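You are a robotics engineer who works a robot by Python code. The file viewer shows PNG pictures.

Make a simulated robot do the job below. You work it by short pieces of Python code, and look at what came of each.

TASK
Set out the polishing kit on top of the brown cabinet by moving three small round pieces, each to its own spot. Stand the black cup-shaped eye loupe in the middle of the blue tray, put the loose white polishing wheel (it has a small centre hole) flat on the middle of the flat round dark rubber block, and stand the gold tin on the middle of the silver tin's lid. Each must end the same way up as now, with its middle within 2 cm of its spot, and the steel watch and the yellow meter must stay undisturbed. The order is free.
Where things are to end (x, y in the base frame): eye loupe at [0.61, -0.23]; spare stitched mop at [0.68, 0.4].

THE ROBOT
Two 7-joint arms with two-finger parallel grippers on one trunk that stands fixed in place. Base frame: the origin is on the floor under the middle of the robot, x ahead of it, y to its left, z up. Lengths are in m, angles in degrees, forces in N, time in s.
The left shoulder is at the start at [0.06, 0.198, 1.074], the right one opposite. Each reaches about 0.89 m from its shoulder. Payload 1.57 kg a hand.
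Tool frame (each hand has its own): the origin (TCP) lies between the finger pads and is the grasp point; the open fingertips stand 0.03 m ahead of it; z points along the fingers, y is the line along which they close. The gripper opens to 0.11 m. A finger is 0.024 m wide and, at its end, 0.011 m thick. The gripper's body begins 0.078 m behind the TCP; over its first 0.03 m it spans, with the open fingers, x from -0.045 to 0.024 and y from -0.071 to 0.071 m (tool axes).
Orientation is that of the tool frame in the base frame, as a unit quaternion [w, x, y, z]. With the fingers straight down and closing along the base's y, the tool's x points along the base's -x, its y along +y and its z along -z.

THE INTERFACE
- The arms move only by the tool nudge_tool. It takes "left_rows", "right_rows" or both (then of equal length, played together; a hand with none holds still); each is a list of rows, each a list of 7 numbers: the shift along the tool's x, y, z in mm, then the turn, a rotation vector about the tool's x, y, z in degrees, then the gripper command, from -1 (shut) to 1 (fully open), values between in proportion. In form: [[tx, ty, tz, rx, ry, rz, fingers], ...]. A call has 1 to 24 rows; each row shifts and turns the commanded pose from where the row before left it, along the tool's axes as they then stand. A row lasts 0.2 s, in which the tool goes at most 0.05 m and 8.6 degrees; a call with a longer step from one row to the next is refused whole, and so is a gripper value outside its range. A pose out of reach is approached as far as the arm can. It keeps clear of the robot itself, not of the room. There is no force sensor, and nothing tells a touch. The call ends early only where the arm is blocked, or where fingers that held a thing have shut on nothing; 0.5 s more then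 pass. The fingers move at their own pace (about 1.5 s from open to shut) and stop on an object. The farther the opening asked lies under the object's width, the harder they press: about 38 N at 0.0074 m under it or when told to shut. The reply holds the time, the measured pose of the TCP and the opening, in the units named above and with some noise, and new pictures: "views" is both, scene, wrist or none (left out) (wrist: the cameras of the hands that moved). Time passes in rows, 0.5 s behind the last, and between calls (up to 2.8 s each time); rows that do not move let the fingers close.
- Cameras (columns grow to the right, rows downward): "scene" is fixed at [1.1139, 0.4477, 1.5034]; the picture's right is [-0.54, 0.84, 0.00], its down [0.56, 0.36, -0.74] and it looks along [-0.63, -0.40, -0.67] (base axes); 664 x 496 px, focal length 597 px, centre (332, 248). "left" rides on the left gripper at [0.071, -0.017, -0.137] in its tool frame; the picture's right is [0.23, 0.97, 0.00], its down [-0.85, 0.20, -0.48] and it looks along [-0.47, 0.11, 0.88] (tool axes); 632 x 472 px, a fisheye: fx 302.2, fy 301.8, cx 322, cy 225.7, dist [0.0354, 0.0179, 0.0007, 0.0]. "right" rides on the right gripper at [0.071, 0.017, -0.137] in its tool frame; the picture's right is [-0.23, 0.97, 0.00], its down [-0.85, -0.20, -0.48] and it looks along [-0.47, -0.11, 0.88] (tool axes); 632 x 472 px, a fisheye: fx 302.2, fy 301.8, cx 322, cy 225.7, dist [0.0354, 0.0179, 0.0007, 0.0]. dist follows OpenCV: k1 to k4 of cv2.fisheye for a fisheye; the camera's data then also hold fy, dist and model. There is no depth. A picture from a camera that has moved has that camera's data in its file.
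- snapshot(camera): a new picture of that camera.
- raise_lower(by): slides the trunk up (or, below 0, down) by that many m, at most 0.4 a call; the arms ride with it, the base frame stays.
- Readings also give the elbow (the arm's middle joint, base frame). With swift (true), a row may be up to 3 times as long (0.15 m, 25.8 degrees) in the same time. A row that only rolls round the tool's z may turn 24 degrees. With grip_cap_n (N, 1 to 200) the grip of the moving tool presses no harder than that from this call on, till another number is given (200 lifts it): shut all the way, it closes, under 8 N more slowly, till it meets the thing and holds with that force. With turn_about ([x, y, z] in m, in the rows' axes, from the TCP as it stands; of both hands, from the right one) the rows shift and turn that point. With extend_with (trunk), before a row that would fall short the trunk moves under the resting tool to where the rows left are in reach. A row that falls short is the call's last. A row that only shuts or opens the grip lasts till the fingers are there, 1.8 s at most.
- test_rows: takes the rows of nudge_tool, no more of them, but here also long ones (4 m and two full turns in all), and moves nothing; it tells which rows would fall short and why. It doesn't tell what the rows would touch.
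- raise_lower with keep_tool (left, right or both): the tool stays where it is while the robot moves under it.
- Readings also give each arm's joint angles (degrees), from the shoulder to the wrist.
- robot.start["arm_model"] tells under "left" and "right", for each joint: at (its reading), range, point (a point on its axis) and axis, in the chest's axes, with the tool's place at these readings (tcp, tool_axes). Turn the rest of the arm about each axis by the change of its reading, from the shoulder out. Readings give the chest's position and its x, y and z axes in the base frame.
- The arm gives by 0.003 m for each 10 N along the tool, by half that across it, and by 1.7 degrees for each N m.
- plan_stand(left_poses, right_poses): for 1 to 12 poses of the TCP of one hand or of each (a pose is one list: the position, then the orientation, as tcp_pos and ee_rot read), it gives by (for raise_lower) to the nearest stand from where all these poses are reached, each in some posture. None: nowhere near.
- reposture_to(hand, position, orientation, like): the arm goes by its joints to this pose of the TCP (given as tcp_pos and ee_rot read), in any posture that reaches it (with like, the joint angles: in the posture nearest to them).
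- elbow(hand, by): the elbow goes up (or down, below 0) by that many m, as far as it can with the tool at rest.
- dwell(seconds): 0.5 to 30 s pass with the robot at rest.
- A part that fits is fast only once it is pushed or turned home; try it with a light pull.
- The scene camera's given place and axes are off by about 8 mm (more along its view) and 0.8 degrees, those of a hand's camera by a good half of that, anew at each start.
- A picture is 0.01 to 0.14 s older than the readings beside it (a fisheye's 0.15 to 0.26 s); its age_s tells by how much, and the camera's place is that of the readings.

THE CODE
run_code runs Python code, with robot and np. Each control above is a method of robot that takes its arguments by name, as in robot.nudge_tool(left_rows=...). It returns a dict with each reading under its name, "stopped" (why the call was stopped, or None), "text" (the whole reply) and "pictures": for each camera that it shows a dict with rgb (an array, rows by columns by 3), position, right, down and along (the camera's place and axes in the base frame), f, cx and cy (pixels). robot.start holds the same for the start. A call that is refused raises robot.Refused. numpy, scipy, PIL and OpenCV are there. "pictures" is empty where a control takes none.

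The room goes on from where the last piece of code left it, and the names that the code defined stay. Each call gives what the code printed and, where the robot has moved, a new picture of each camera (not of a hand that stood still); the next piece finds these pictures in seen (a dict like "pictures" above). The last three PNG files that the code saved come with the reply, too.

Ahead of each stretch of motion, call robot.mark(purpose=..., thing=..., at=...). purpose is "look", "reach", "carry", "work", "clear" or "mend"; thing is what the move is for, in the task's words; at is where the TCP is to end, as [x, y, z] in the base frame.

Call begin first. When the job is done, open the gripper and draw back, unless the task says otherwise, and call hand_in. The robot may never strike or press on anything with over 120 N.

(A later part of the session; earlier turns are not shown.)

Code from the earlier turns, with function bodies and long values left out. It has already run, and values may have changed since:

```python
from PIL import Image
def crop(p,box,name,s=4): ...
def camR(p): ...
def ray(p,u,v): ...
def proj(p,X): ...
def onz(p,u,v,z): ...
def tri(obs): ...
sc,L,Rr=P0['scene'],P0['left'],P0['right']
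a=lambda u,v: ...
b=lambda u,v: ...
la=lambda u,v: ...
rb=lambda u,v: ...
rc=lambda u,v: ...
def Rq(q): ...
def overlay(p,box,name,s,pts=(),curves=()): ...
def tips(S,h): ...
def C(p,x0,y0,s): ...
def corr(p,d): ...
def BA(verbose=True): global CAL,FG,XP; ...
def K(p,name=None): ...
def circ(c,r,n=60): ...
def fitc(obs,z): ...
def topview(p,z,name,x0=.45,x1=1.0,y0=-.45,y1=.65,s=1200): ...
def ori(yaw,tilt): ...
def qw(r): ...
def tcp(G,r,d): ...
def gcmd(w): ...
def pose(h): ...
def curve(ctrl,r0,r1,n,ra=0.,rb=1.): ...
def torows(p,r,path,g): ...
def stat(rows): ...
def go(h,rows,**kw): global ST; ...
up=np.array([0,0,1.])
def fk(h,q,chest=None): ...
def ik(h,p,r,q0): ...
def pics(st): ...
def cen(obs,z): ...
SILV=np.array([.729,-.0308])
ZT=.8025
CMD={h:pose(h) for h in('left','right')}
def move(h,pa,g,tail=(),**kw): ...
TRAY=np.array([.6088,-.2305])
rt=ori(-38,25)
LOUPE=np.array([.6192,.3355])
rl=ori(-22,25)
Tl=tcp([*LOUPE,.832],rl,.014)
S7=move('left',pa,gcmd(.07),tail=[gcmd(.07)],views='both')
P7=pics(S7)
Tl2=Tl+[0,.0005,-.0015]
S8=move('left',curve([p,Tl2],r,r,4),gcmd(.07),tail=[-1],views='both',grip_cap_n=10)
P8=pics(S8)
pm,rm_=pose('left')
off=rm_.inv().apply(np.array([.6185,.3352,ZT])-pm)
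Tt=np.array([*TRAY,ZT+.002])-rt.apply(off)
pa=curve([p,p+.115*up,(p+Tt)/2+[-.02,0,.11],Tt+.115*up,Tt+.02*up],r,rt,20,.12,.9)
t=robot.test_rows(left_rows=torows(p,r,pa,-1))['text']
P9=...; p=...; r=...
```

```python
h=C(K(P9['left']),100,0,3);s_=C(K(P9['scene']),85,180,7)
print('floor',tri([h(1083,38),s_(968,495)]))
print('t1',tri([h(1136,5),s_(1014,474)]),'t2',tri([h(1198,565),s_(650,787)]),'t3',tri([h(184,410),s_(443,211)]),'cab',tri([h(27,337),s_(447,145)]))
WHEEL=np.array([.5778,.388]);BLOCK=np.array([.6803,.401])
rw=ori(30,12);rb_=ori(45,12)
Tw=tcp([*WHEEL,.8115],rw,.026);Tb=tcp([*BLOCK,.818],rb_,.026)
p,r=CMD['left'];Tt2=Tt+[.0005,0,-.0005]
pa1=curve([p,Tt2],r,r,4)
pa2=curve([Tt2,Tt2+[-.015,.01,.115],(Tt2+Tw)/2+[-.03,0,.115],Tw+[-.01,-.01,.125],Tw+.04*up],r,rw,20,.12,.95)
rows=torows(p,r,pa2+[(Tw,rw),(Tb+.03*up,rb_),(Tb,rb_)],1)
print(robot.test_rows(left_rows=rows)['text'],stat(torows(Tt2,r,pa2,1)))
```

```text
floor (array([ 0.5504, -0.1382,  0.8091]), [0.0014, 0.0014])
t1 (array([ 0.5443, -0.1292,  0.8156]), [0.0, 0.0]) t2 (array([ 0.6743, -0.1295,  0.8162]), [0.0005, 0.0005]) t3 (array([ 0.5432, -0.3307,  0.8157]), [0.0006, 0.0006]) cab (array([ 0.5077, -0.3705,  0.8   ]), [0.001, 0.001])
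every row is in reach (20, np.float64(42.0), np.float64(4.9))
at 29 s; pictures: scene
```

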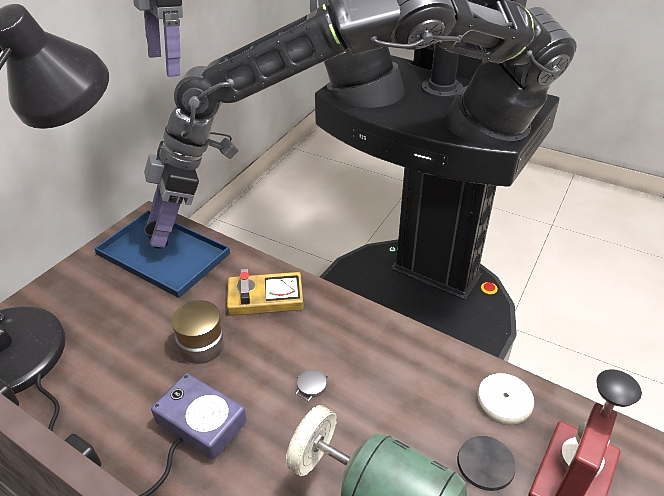

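```python
for z in(.802,.804,.806,.808):print(z,onz(*h(1160,527),z),onz(*s_(968,495),z))
print(onz(*h(1185,556),.816))
Tt2=Tt+[.0005,.0003,-.0008]
pa1=curve([p,Tt2],r,r,4)
robot.mark(purpose='carry',thing='eye loupe',at=Tt2.round(4).tolist())
S10=move('left',pa1,-1,views='wrist');P10=pics(S10)
pp,rr=pose('left');print(pp+rr.apply(off))
im=np.hstack([x['left']['rgb'][120:250,260:400] for x in(P9,P10)]).astype(float)
Image.fromarray((255*(im/255)**.55).astype('u1')).resize((1400,650),Image.BICUBIC).save('a.png')
```

```text
0.802 [ 0.6739 -0.1356  0.802 ] [ 0.5457 -0.1454  0.802 ]
0.804 [ 0.6718 -0.1361  0.804 ] [ 0.5473 -0.1437  0.804 ]
0.806 [ 0.6696 -0.1365  0.806 ] [ 0.5489 -0.142   0.806 ]
0.808 [ 0.6675 -0.1369  0.808 ] [ 0.5505 -0.1403  0.808 ]
[ 0.6707 -0.133   0.816 ]
(4, np.float64(8.3), np.float64(0.0))
stopped None t 29.7 [0.6055, -0.2261, 0.8494] [0.205, 0.316, 0.924, -0.071] gap 0.0408 [-28.4, 70.6, 14.0, 62.8, -43.7, 40.0, 22.7] elbow [0.3215, 0.0796, 1.1901] [0.0016, -0.001, 1.0729]
aim [ 0.6046 -0.2263  0.8477]
[ 0.6102 -0.23    0.8054]
at 30 s; pictures: scene, left, a.png
```

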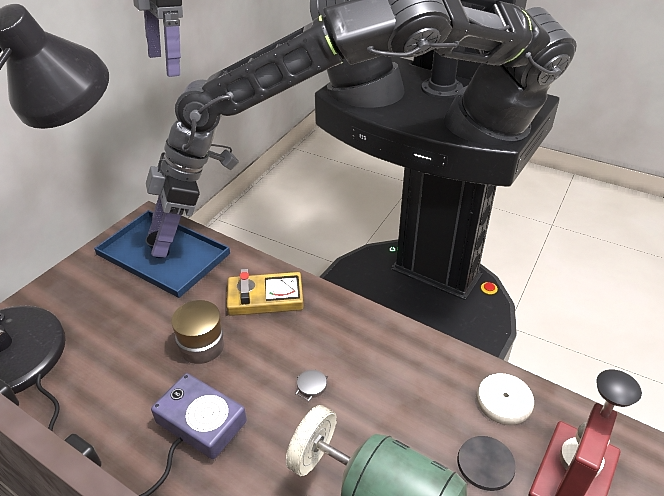

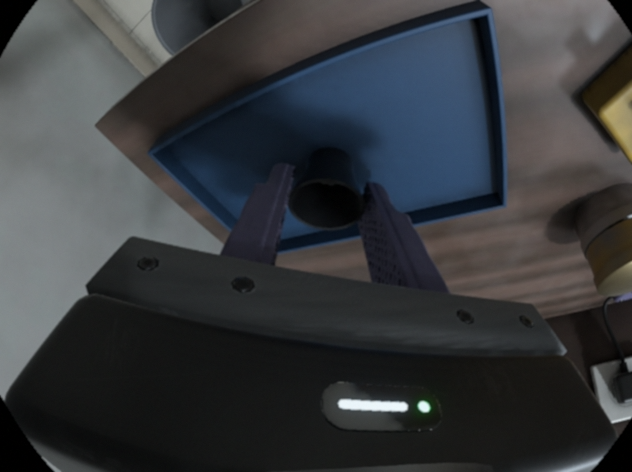

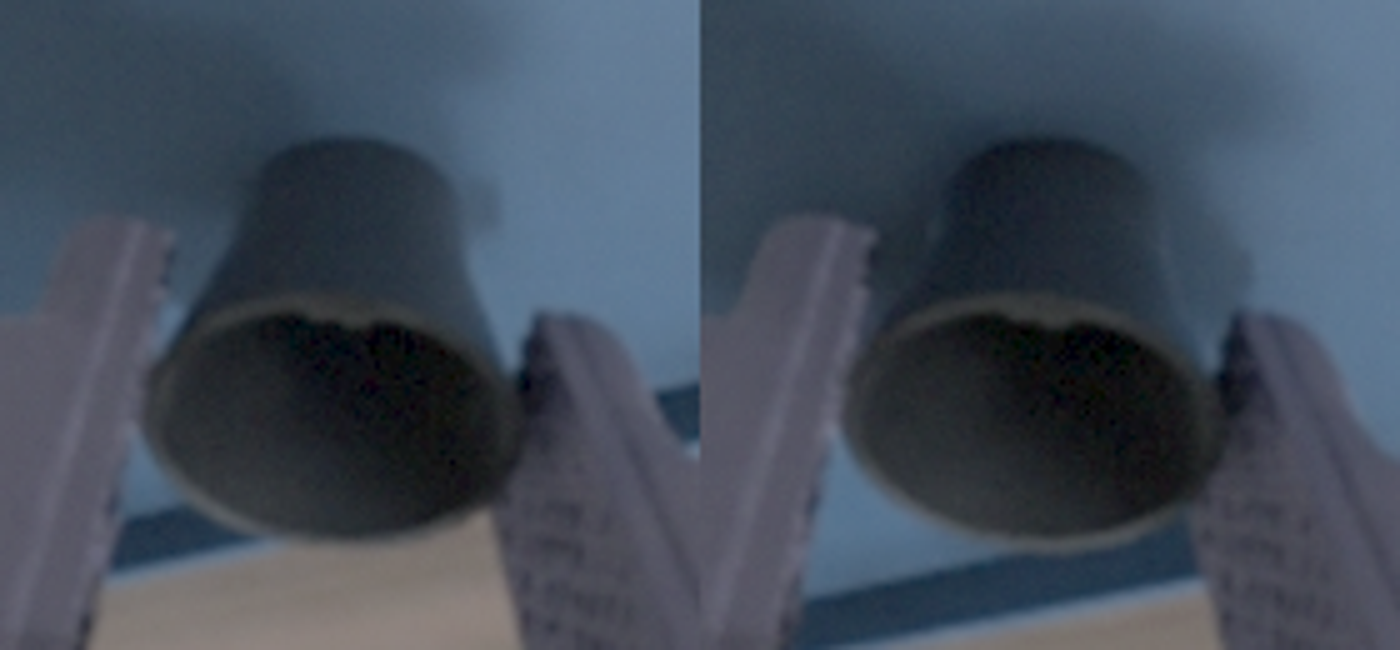

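```python
p,r=CMD['left']
robot.mark(purpose='clear',thing='eye loupe',at=p.round(4).tolist())
move('left',[(p,r)],gcmd(.07))
pa2=curve([p,p+[-.015,.01,.115],(p+Tw)/2+[-.03,0,.115],Tw+[-.01,-.01,.125],Tw+.035*up],r,rw,20,.12,.95)
robot.mark(purpose='reach',thing='white polishing wheel',at=Tw.round(4).tolist())
S11=move('left',pa2,[gcmd(.07)]*4+[gcmd(.1)]*16,tail=[gcmd(.1)],views='both');P11=pics(S11)
overlay(K(P11['left']),(180,40,500,300),'a.png',4,tips(S11,'left')+[[*WHEEL,.8165]],[circ([*WHEEL,.8165],.037),circ([*BLOCK,.809],.0353)])
overlay(K(P11['scene']),(85,180,245,305),'b.png',7,[],[circ([*TRAY,.8355],.0214),circ([*TRAY,.805],.0138)])
```

```text
(1, np.float64(0.0), np.float64(0.0))
stopped None t 30.7 [0.6057, -0.2262, 0.8493] [0.204, 0.316, 0.924, -0.07] gap 0.0699 [-28.4, 70.7, 14.0, 62.6, -43.7, 40.2, 22.6] elbow [0.3215, 0.0796, 1.1901] [0.0016, -0.0011, 1.0728]
aim [ 0.6046 -0.2263  0.8477]
(21, np.float64(42.2), np.float64(4.9))
stopped None t 35.8 [0.5731, 0.3846, 0.8748] [0.103, -0.257, 0.96, 0.028] gap 0.1001 [10.5, 30.8, -7.7, 93.0, -27.1, 41.2, 29.8] elbow [0.2436, 0.3214, 1.2925] [0.0011, -0.0001, 1.0738]
aim [0.5731 0.3853 0.8719]
at 36 s; pictures: scene, left, a.png, b.png
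```

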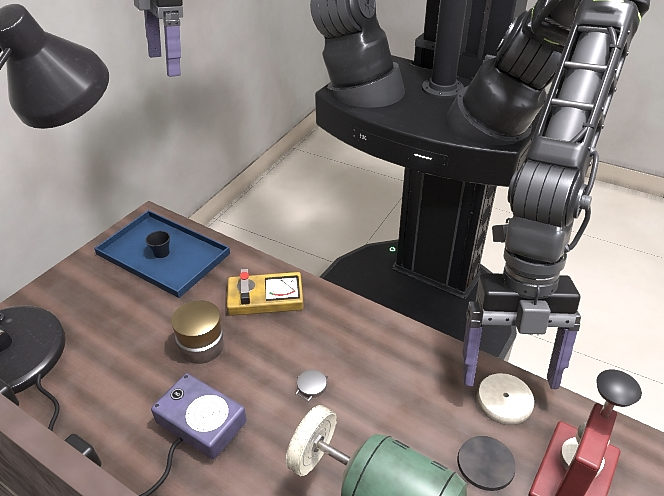

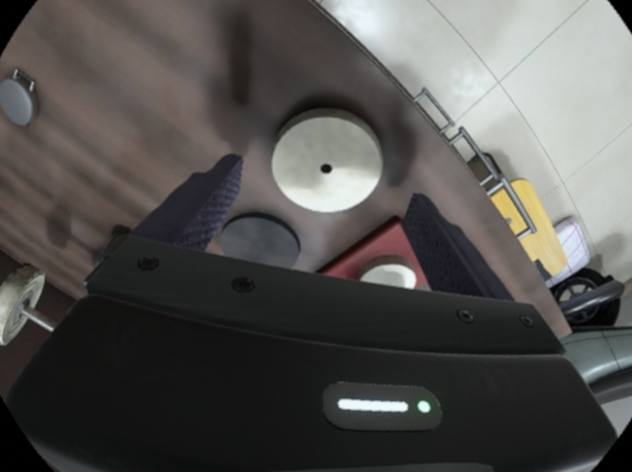

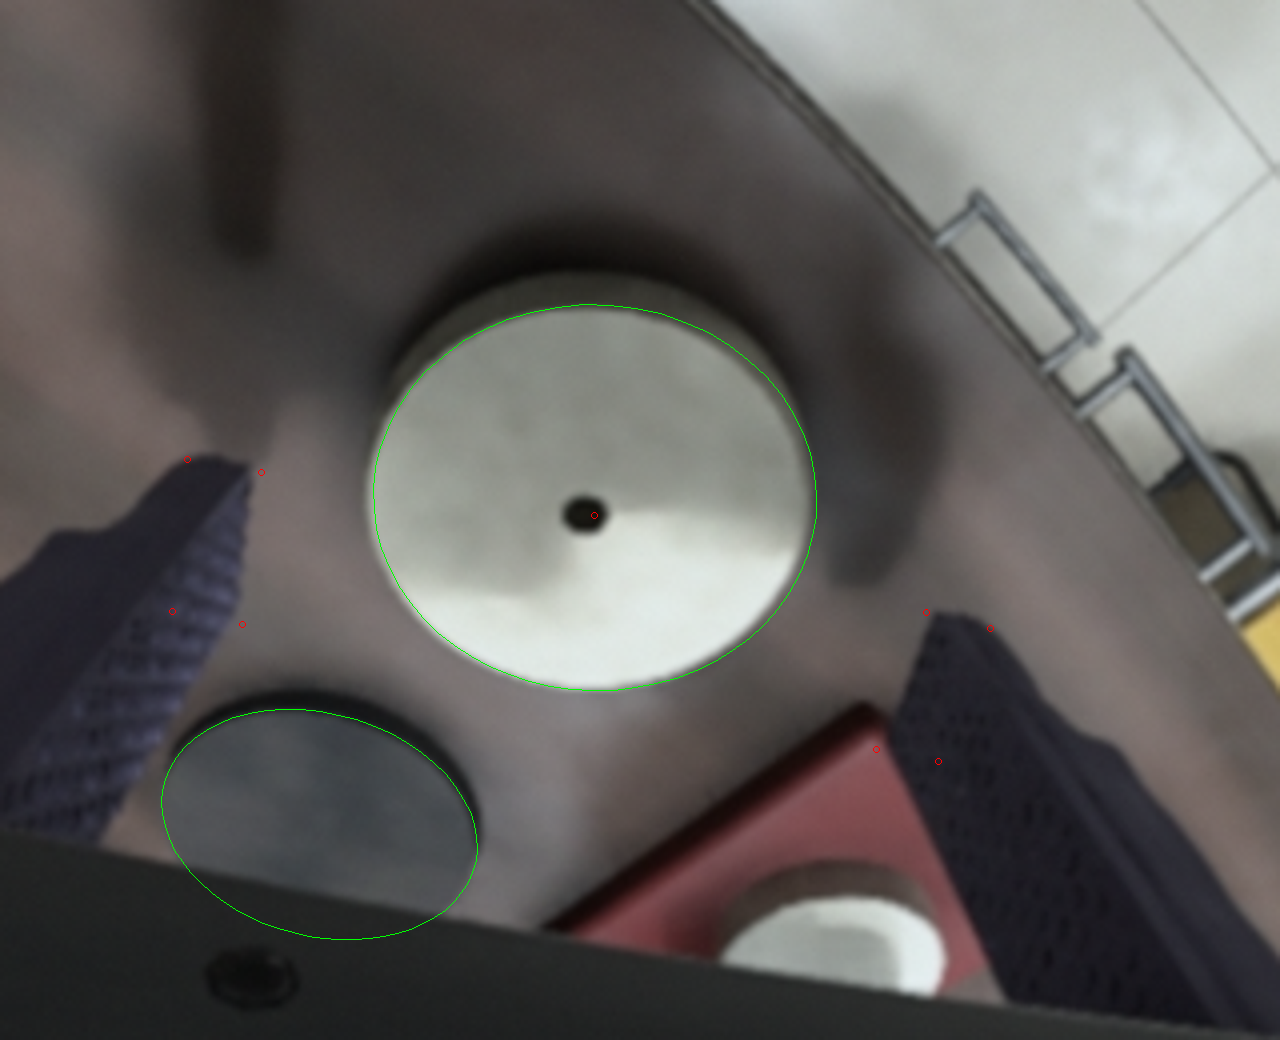

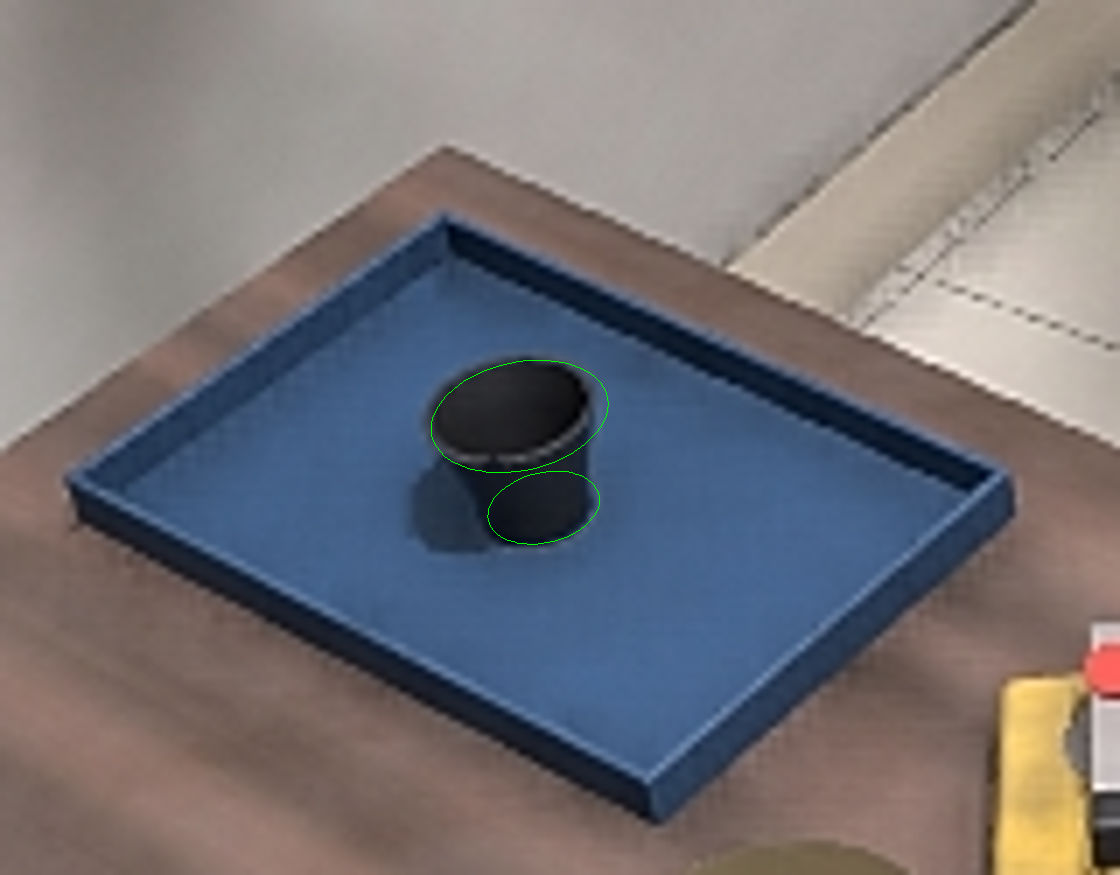

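```python
p,r=CMD['left'];Tw2=Tw+[.0005,0,-.0034]
robot.mark(purpose='reach',thing='white polishing wheel',at=Tw.round(4).tolist())
S12=move('left',curve([p,Tw2],r,r,5),gcmd(.1),tail=[-1],views='both',grip_cap_n=14);P12=pics(S12)
overlay(K(P12['left']),(180,60,500,300),'a.png',4,tips(S12,'left')+[[*WHEEL,.8165]],[circ([*WHEEL,.8165],.037),circ([*BLOCK,.809],.0353)])
overlay(K(P12['scene']),(440,340,600,496),'b.png',6,tips(S12,'left'),[circ([*WHEEL,.8165],.037)])
```

```text
(6, np.float64(14.4), np.float64(0.0))
stopped None t 40.8 [0.5733, 0.383, 0.8341] [0.102, -0.258, 0.96, 0.03] gap 0.0638 [10.8, 34.9, -9.0, 93.3, -27.8, 36.6, 31.2] elbow [0.2612, 0.3187, 1.2767] [0.0012, -0.0001, 1.0738]
aim [0.5736 0.3853 0.8335]
at 41 s; pictures: scene, left, a.png, b.png
```

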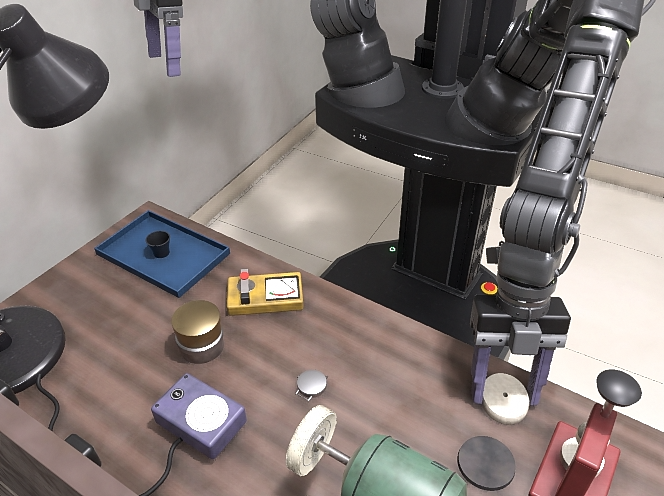

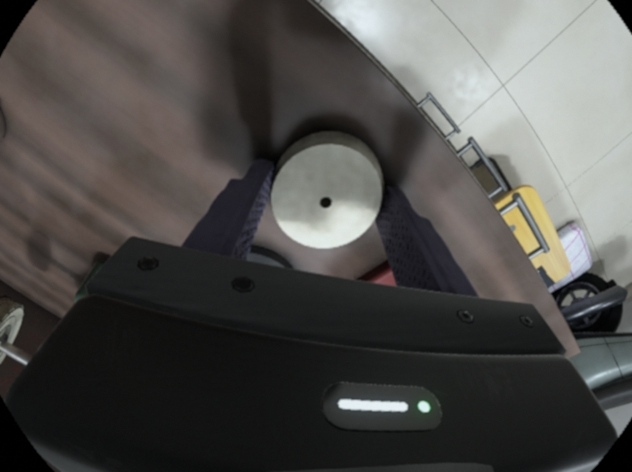

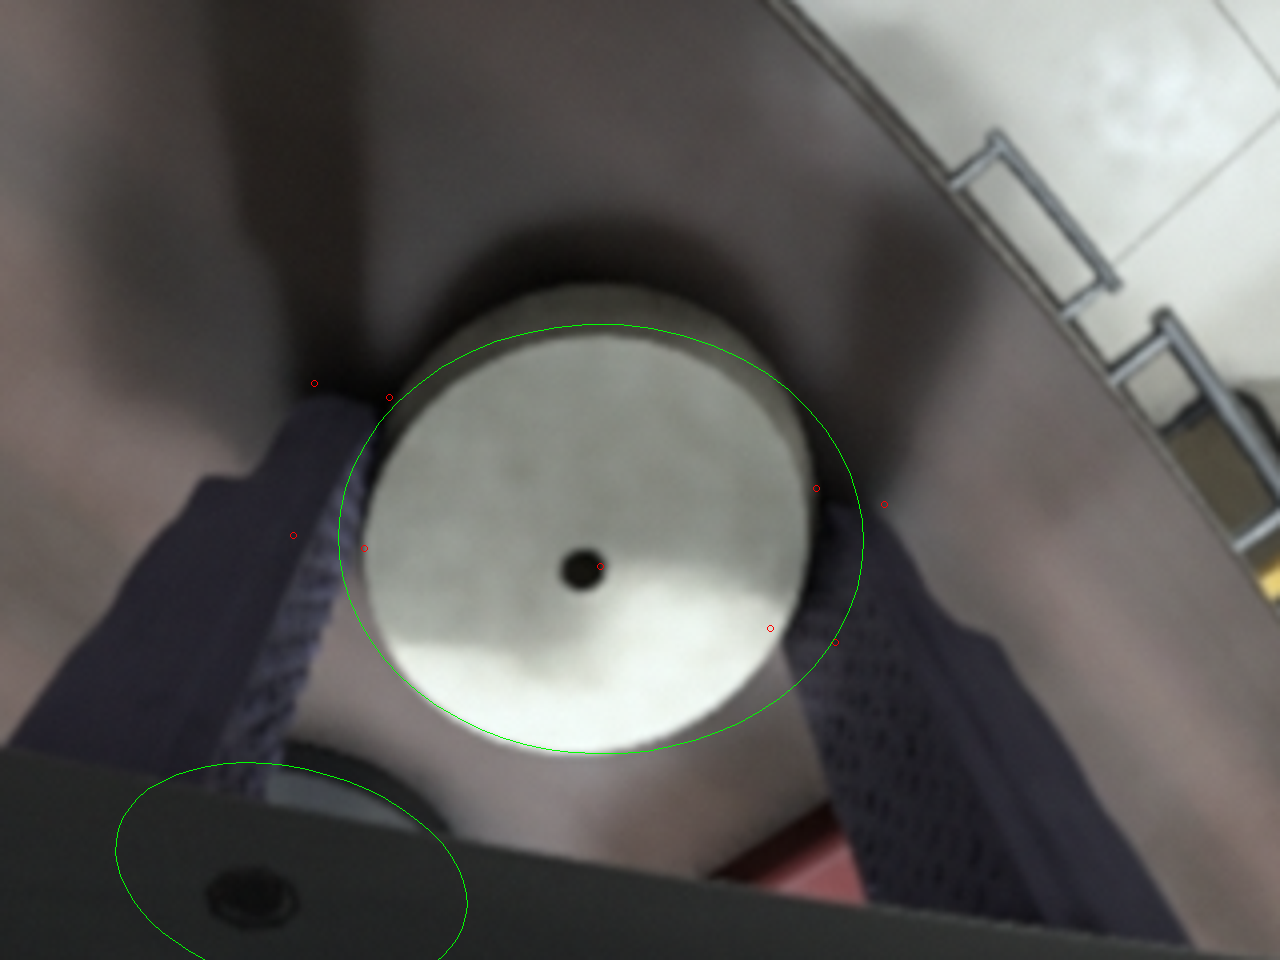

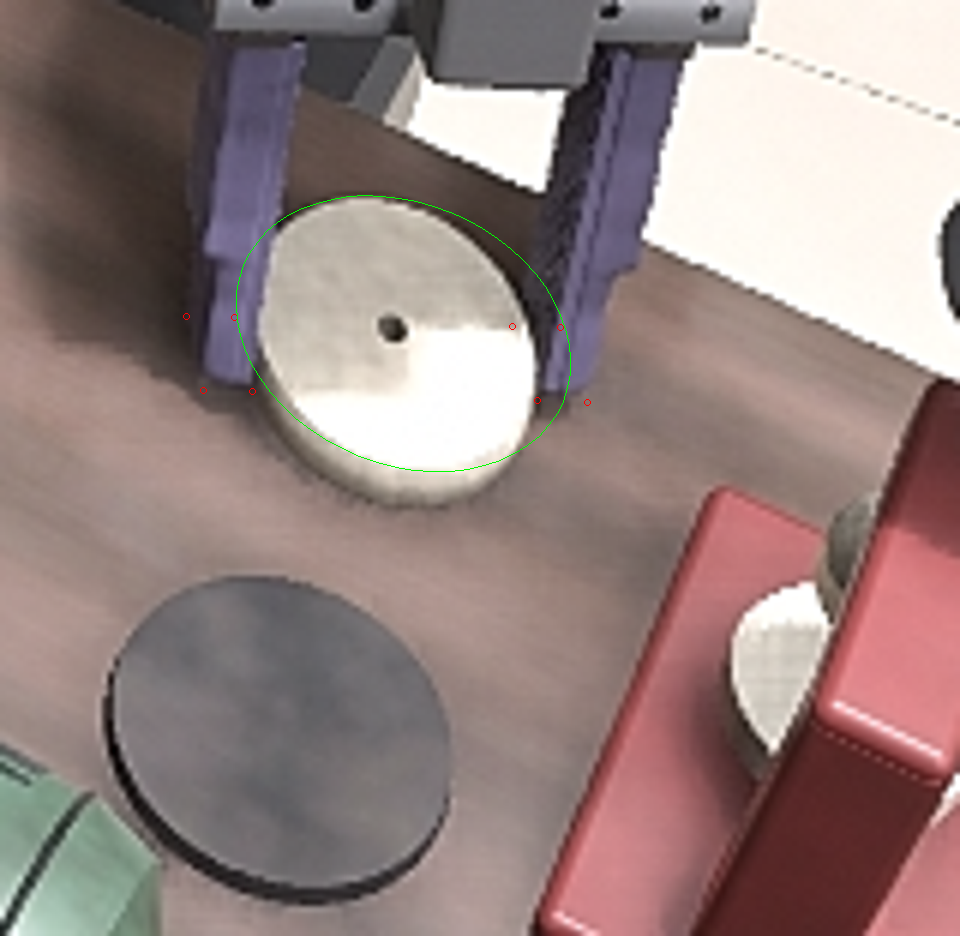

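```python
pm,rm_=pose('left');W=onz(K(P12['left']),180+583/4,60+569/4,.8165);print(W)
off=rm_.inv().apply(np.array([W[0],W[1],ZT])-pm)
p,r=CMD['left']
Tb=np.array([*BLOCK,ZT+.0062])-rb_.apply(off)+[0,.001,-.0008]
pa=curve([p,p+.042*up,Tb+.038*up,Tb],r,rb_,11,.15,.8)
robot.mark(purpose='carry',thing='white polishing wheel',at=Tb.round(4).tolist())
S13=move('left',pa,-1,views='both',grip_cap_n=8);P13=pics(S13)
pp,rr=pose('left');print(pp+rr.apply(off))
overlay(K(P13['left']),(180,60,560,320),'a.png',3,[[*BLOCK,.823]],[circ([*BLOCK,.809],.0353)])
overlay(K(P13['scene']),(420,370,600,496),'b.png',6,[[*BLOCK,.823]],[circ([*BLOCK,.809],.0353)])
```

```text
[0.5798 0.3865 0.8165]
(11, np.float64(18.5), np.float64(2.9))
stopped None t 43.3 [0.6743, 0.3957, 0.8442] [0.098, -0.38, 0.919, 0.041] gap 0.0627 [10.6, 54.2, -7.7, 57.2, -23.4, 54.5, 40.4] elbow [0.3248, 0.3006, 1.1985] [0.001, -0.0005, 1.0743]
aim [0.6749 0.3971 0.8395]
[0.6798 0.4007 0.8126]
at 43 s; pictures: scene, left, a.png, b.png
```

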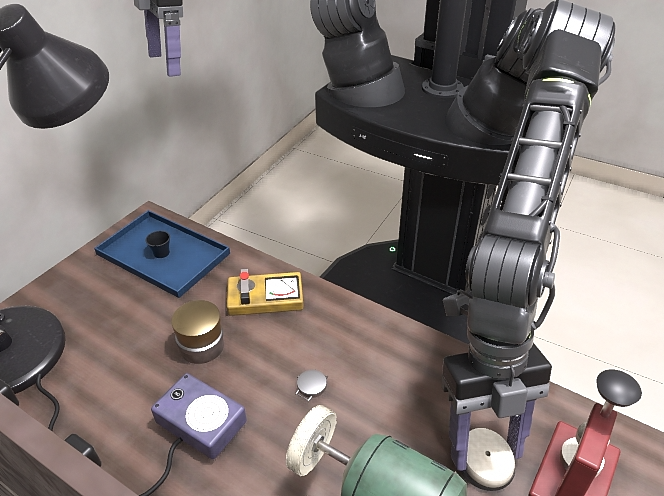

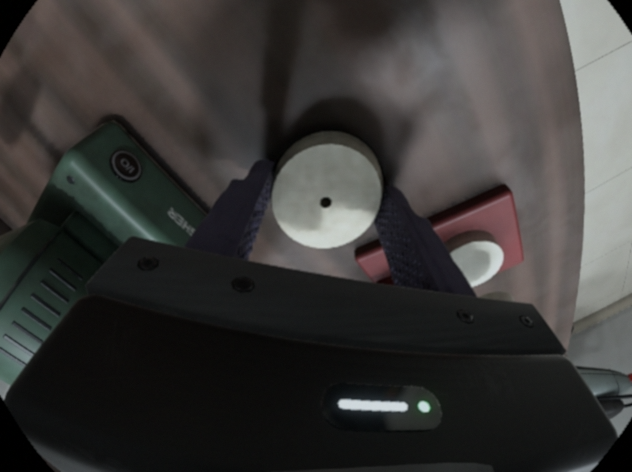

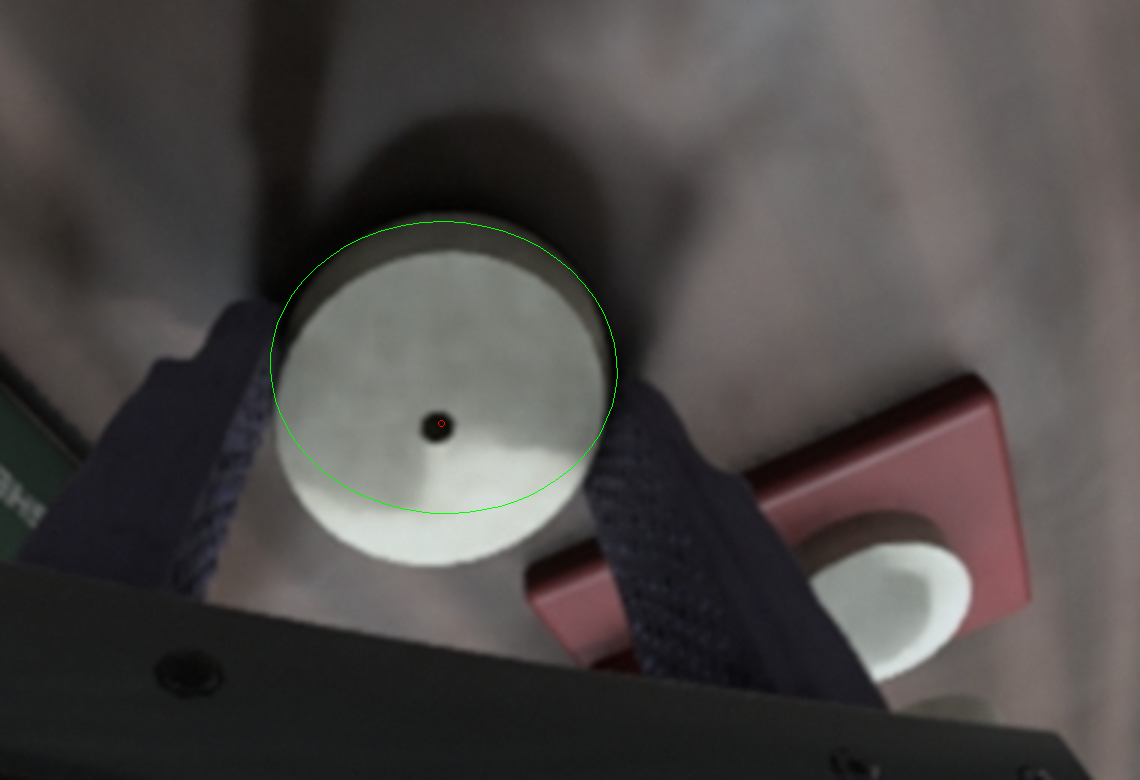

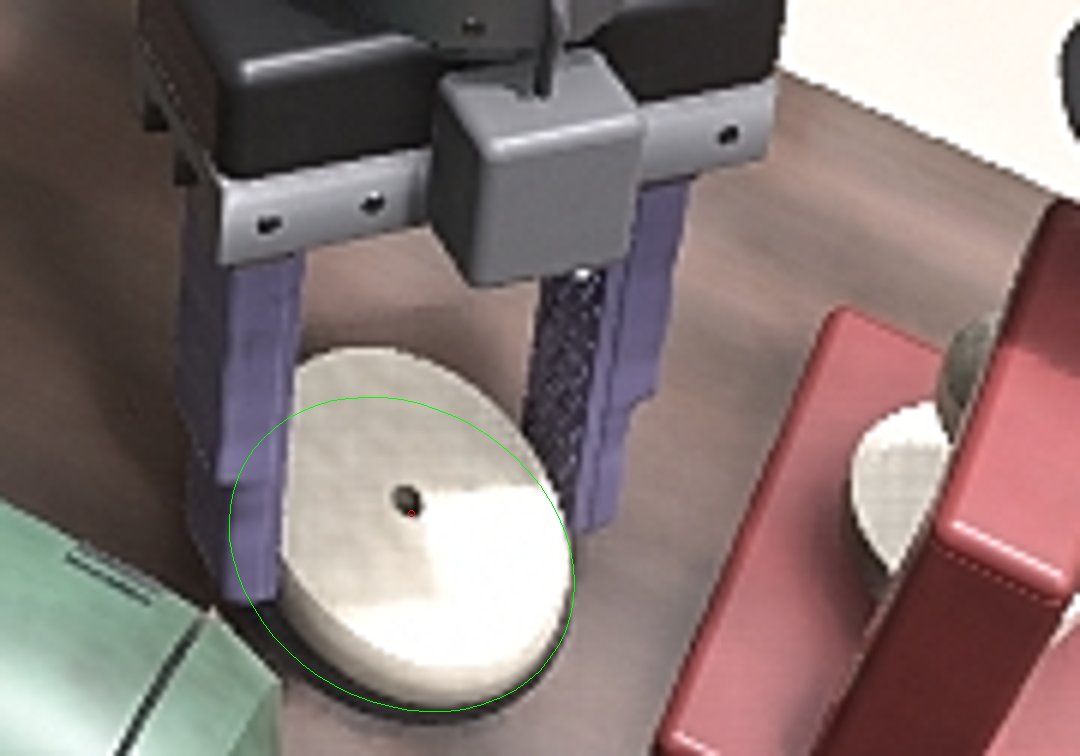

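```python
p,r=CMD['left'];Tb2=p-.0025*up
robot.mark(purpose='carry',thing='white polishing wheel',at=Tb2.round(4).tolist())
S14=move('left',[(Tb2,r)],-1)
end=np.array([.50,.32,1.02])
if S14['left_tcp_pos'][2]<.843:
    robot.mark(purpose='clear',thing='white polishing wheel',at=end.tolist())
    S15=move('left',[(Tb2,r)],gcmd(.092))
    if S15['left_finger_gap']>.085:
        S16=move('left',curve([Tb2,Tb2+[-.012,-.015,.11],end],r,ori(25,10),11,.3,1),gcmd(.092),views='both');P16=pics(S16)
```

```text
(1, np.float64(2.5), np.float64(0.0))
stopped None t 43.7 [0.6743, 0.3957, 0.8441] [0.099, -0.38, 0.919, 0.041] gap 0.0627 [10.5, 54.3, -7.8, 57.2, -23.5, 54.4, 40.5] elbow [0.3255, 0.3044, 1.1961] [0.0007, -0.0006, 1.0743]
aim [0.6749 0.3971 0.837 ]
at 44 s; pictures: scene
```

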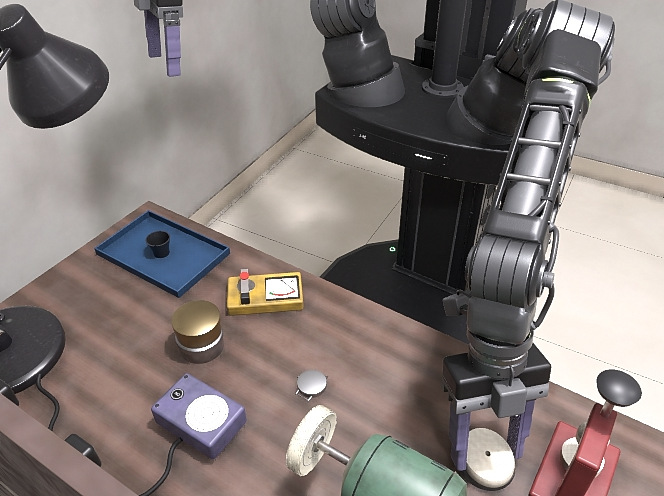

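```python
p,r=CMD['left'];Tb3=p+.0075*up
robot.mark(purpose='clear',thing='white polishing wheel',at=end.tolist())
S15=move('left',[(Tb3,r)],-1,tail=[gcmd(.092)])
if S15['left_finger_gap']>.085 and S15['stopped'] is None:
    S16=move('left',curve([Tb3,Tb3+[-.012,-.015,.11],end],r,ori(25,10),11,.3,1),gcmd(.092),views='both');P16=pics(S16)
```

```text
(2, np.float64(7.5), np.float64(0.0))
stopped None t 44.8 [0.6743, 0.3965, 0.8469] [0.095, -0.379, 0.92, 0.041] gap 0.092 [10.6, 54.3, -7.6, 56.5, -23.2, 55.6, 40.1] elbow [0.3252, 0.3014, 1.1958] [0.0015, -0.0001, 1.0741]
aim [0.6749 0.3971 0.8445]
(11, np.float64(34.0), np.float64(3.6))
stopped None t 47.4 [0.4998, 0.3185, 1.0231] [0.085, -0.218, 0.972, 0.023] gap 0.092 [-0.1, 7.6, -4.7, 103.8, -26.7, 59.7, 30.9] elbow [0.1377, 0.3039, 1.3562] [0.0008, -0.0003, 1.0742]
aim [0.5  0.32 1.02]
at 47 s; pictures: scene, left
```

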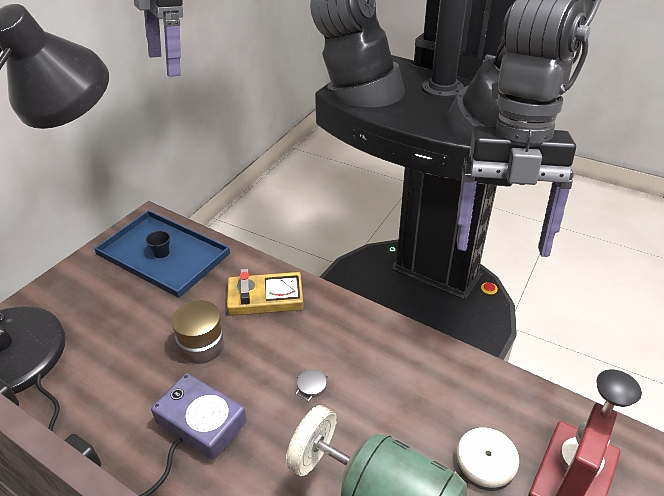

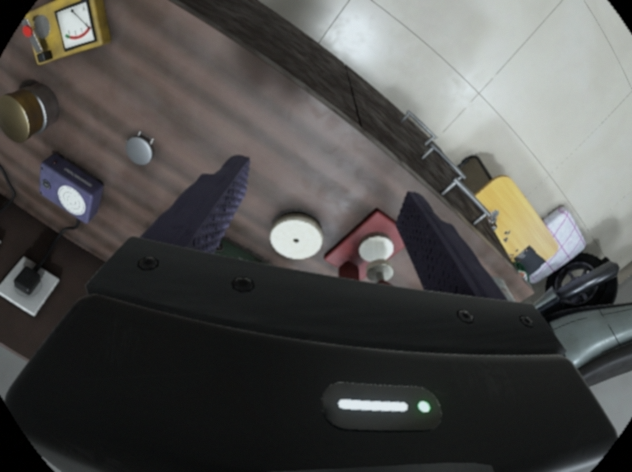

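```python
se=pics(robot.snapshot(camera='scene'))['scene'];le=P16['left']
print('wheel',tri([(K(se),488.5,453.5),(K(le),296.5,240.5)]))
print('gold',tri([(K(se),140+445/8,270+383/8),(K(le),13,118)]),SILV)
print('loupe',onz(K(se),85+512/7,180+410/7,.836))
overlay(K(se),(430,400,560,496),'a.png',7,[[*BLOCK,.825]],[circ([*BLOCK,.809],.0353)])
A=sc['rgb'].astype(float);B=se['rgb'].astype(float);B*=A[250:].mean()/B[250:].mean()
Image.fromarray(np.clip(np.abs(A-B)*3,0,255).astype('u1')).resize((1328,992)).save('b.png')
overlay(K(le),(0,60,100,160),'c.png',7,[],[circ([*SILV,.863],.0345)])
```

```text
wheel (array([0.6788, 0.4002, 0.825 ]), [0.0002, 0.0002])
gold (array([ 0.7248, -0.0353,  0.8583]), [0.0002, 0.0002]) [ 0.729  -0.0308]
loupe [ 0.6088 -0.2331  0.836 ]
at 47 s; pictures: a.png, b.png, c.png
```

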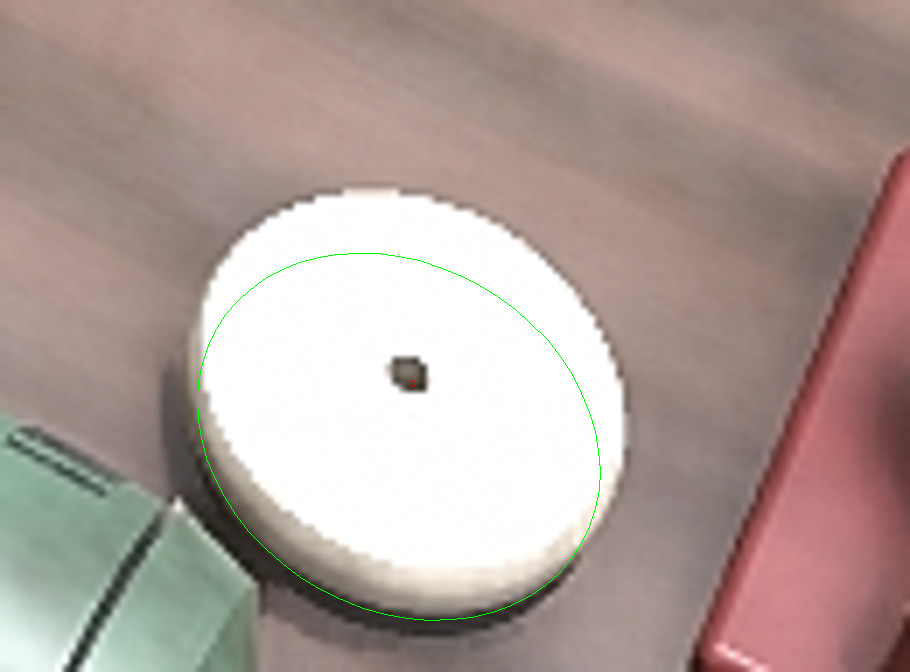

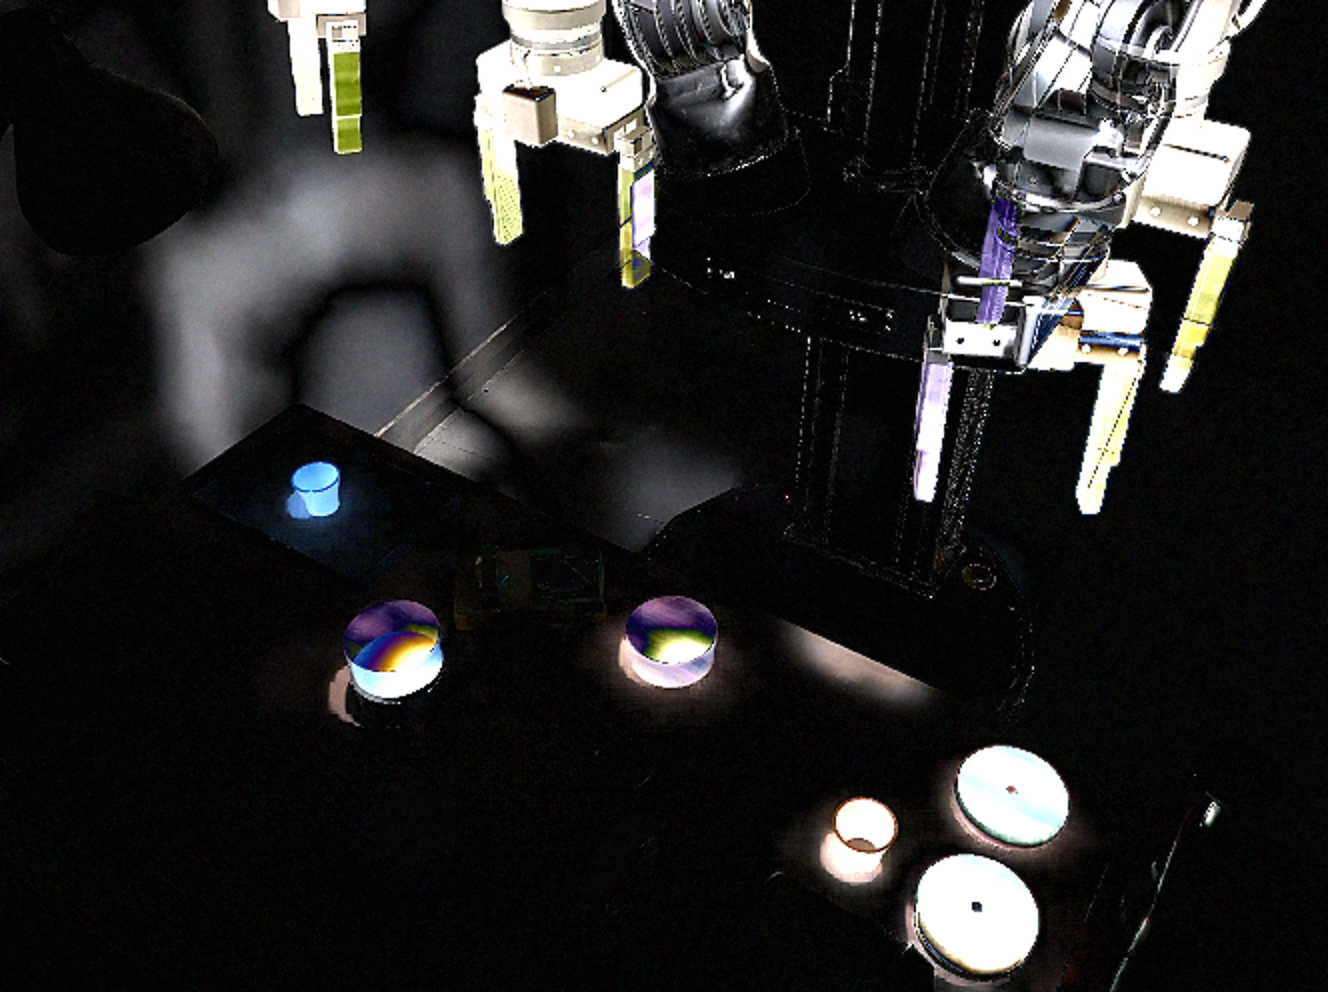

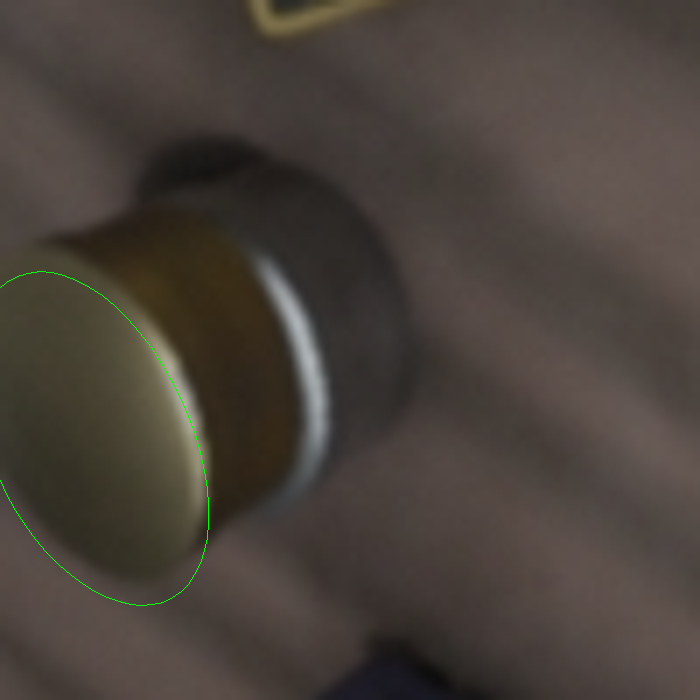

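Request:
hand_in()

```text
Handed in.
```

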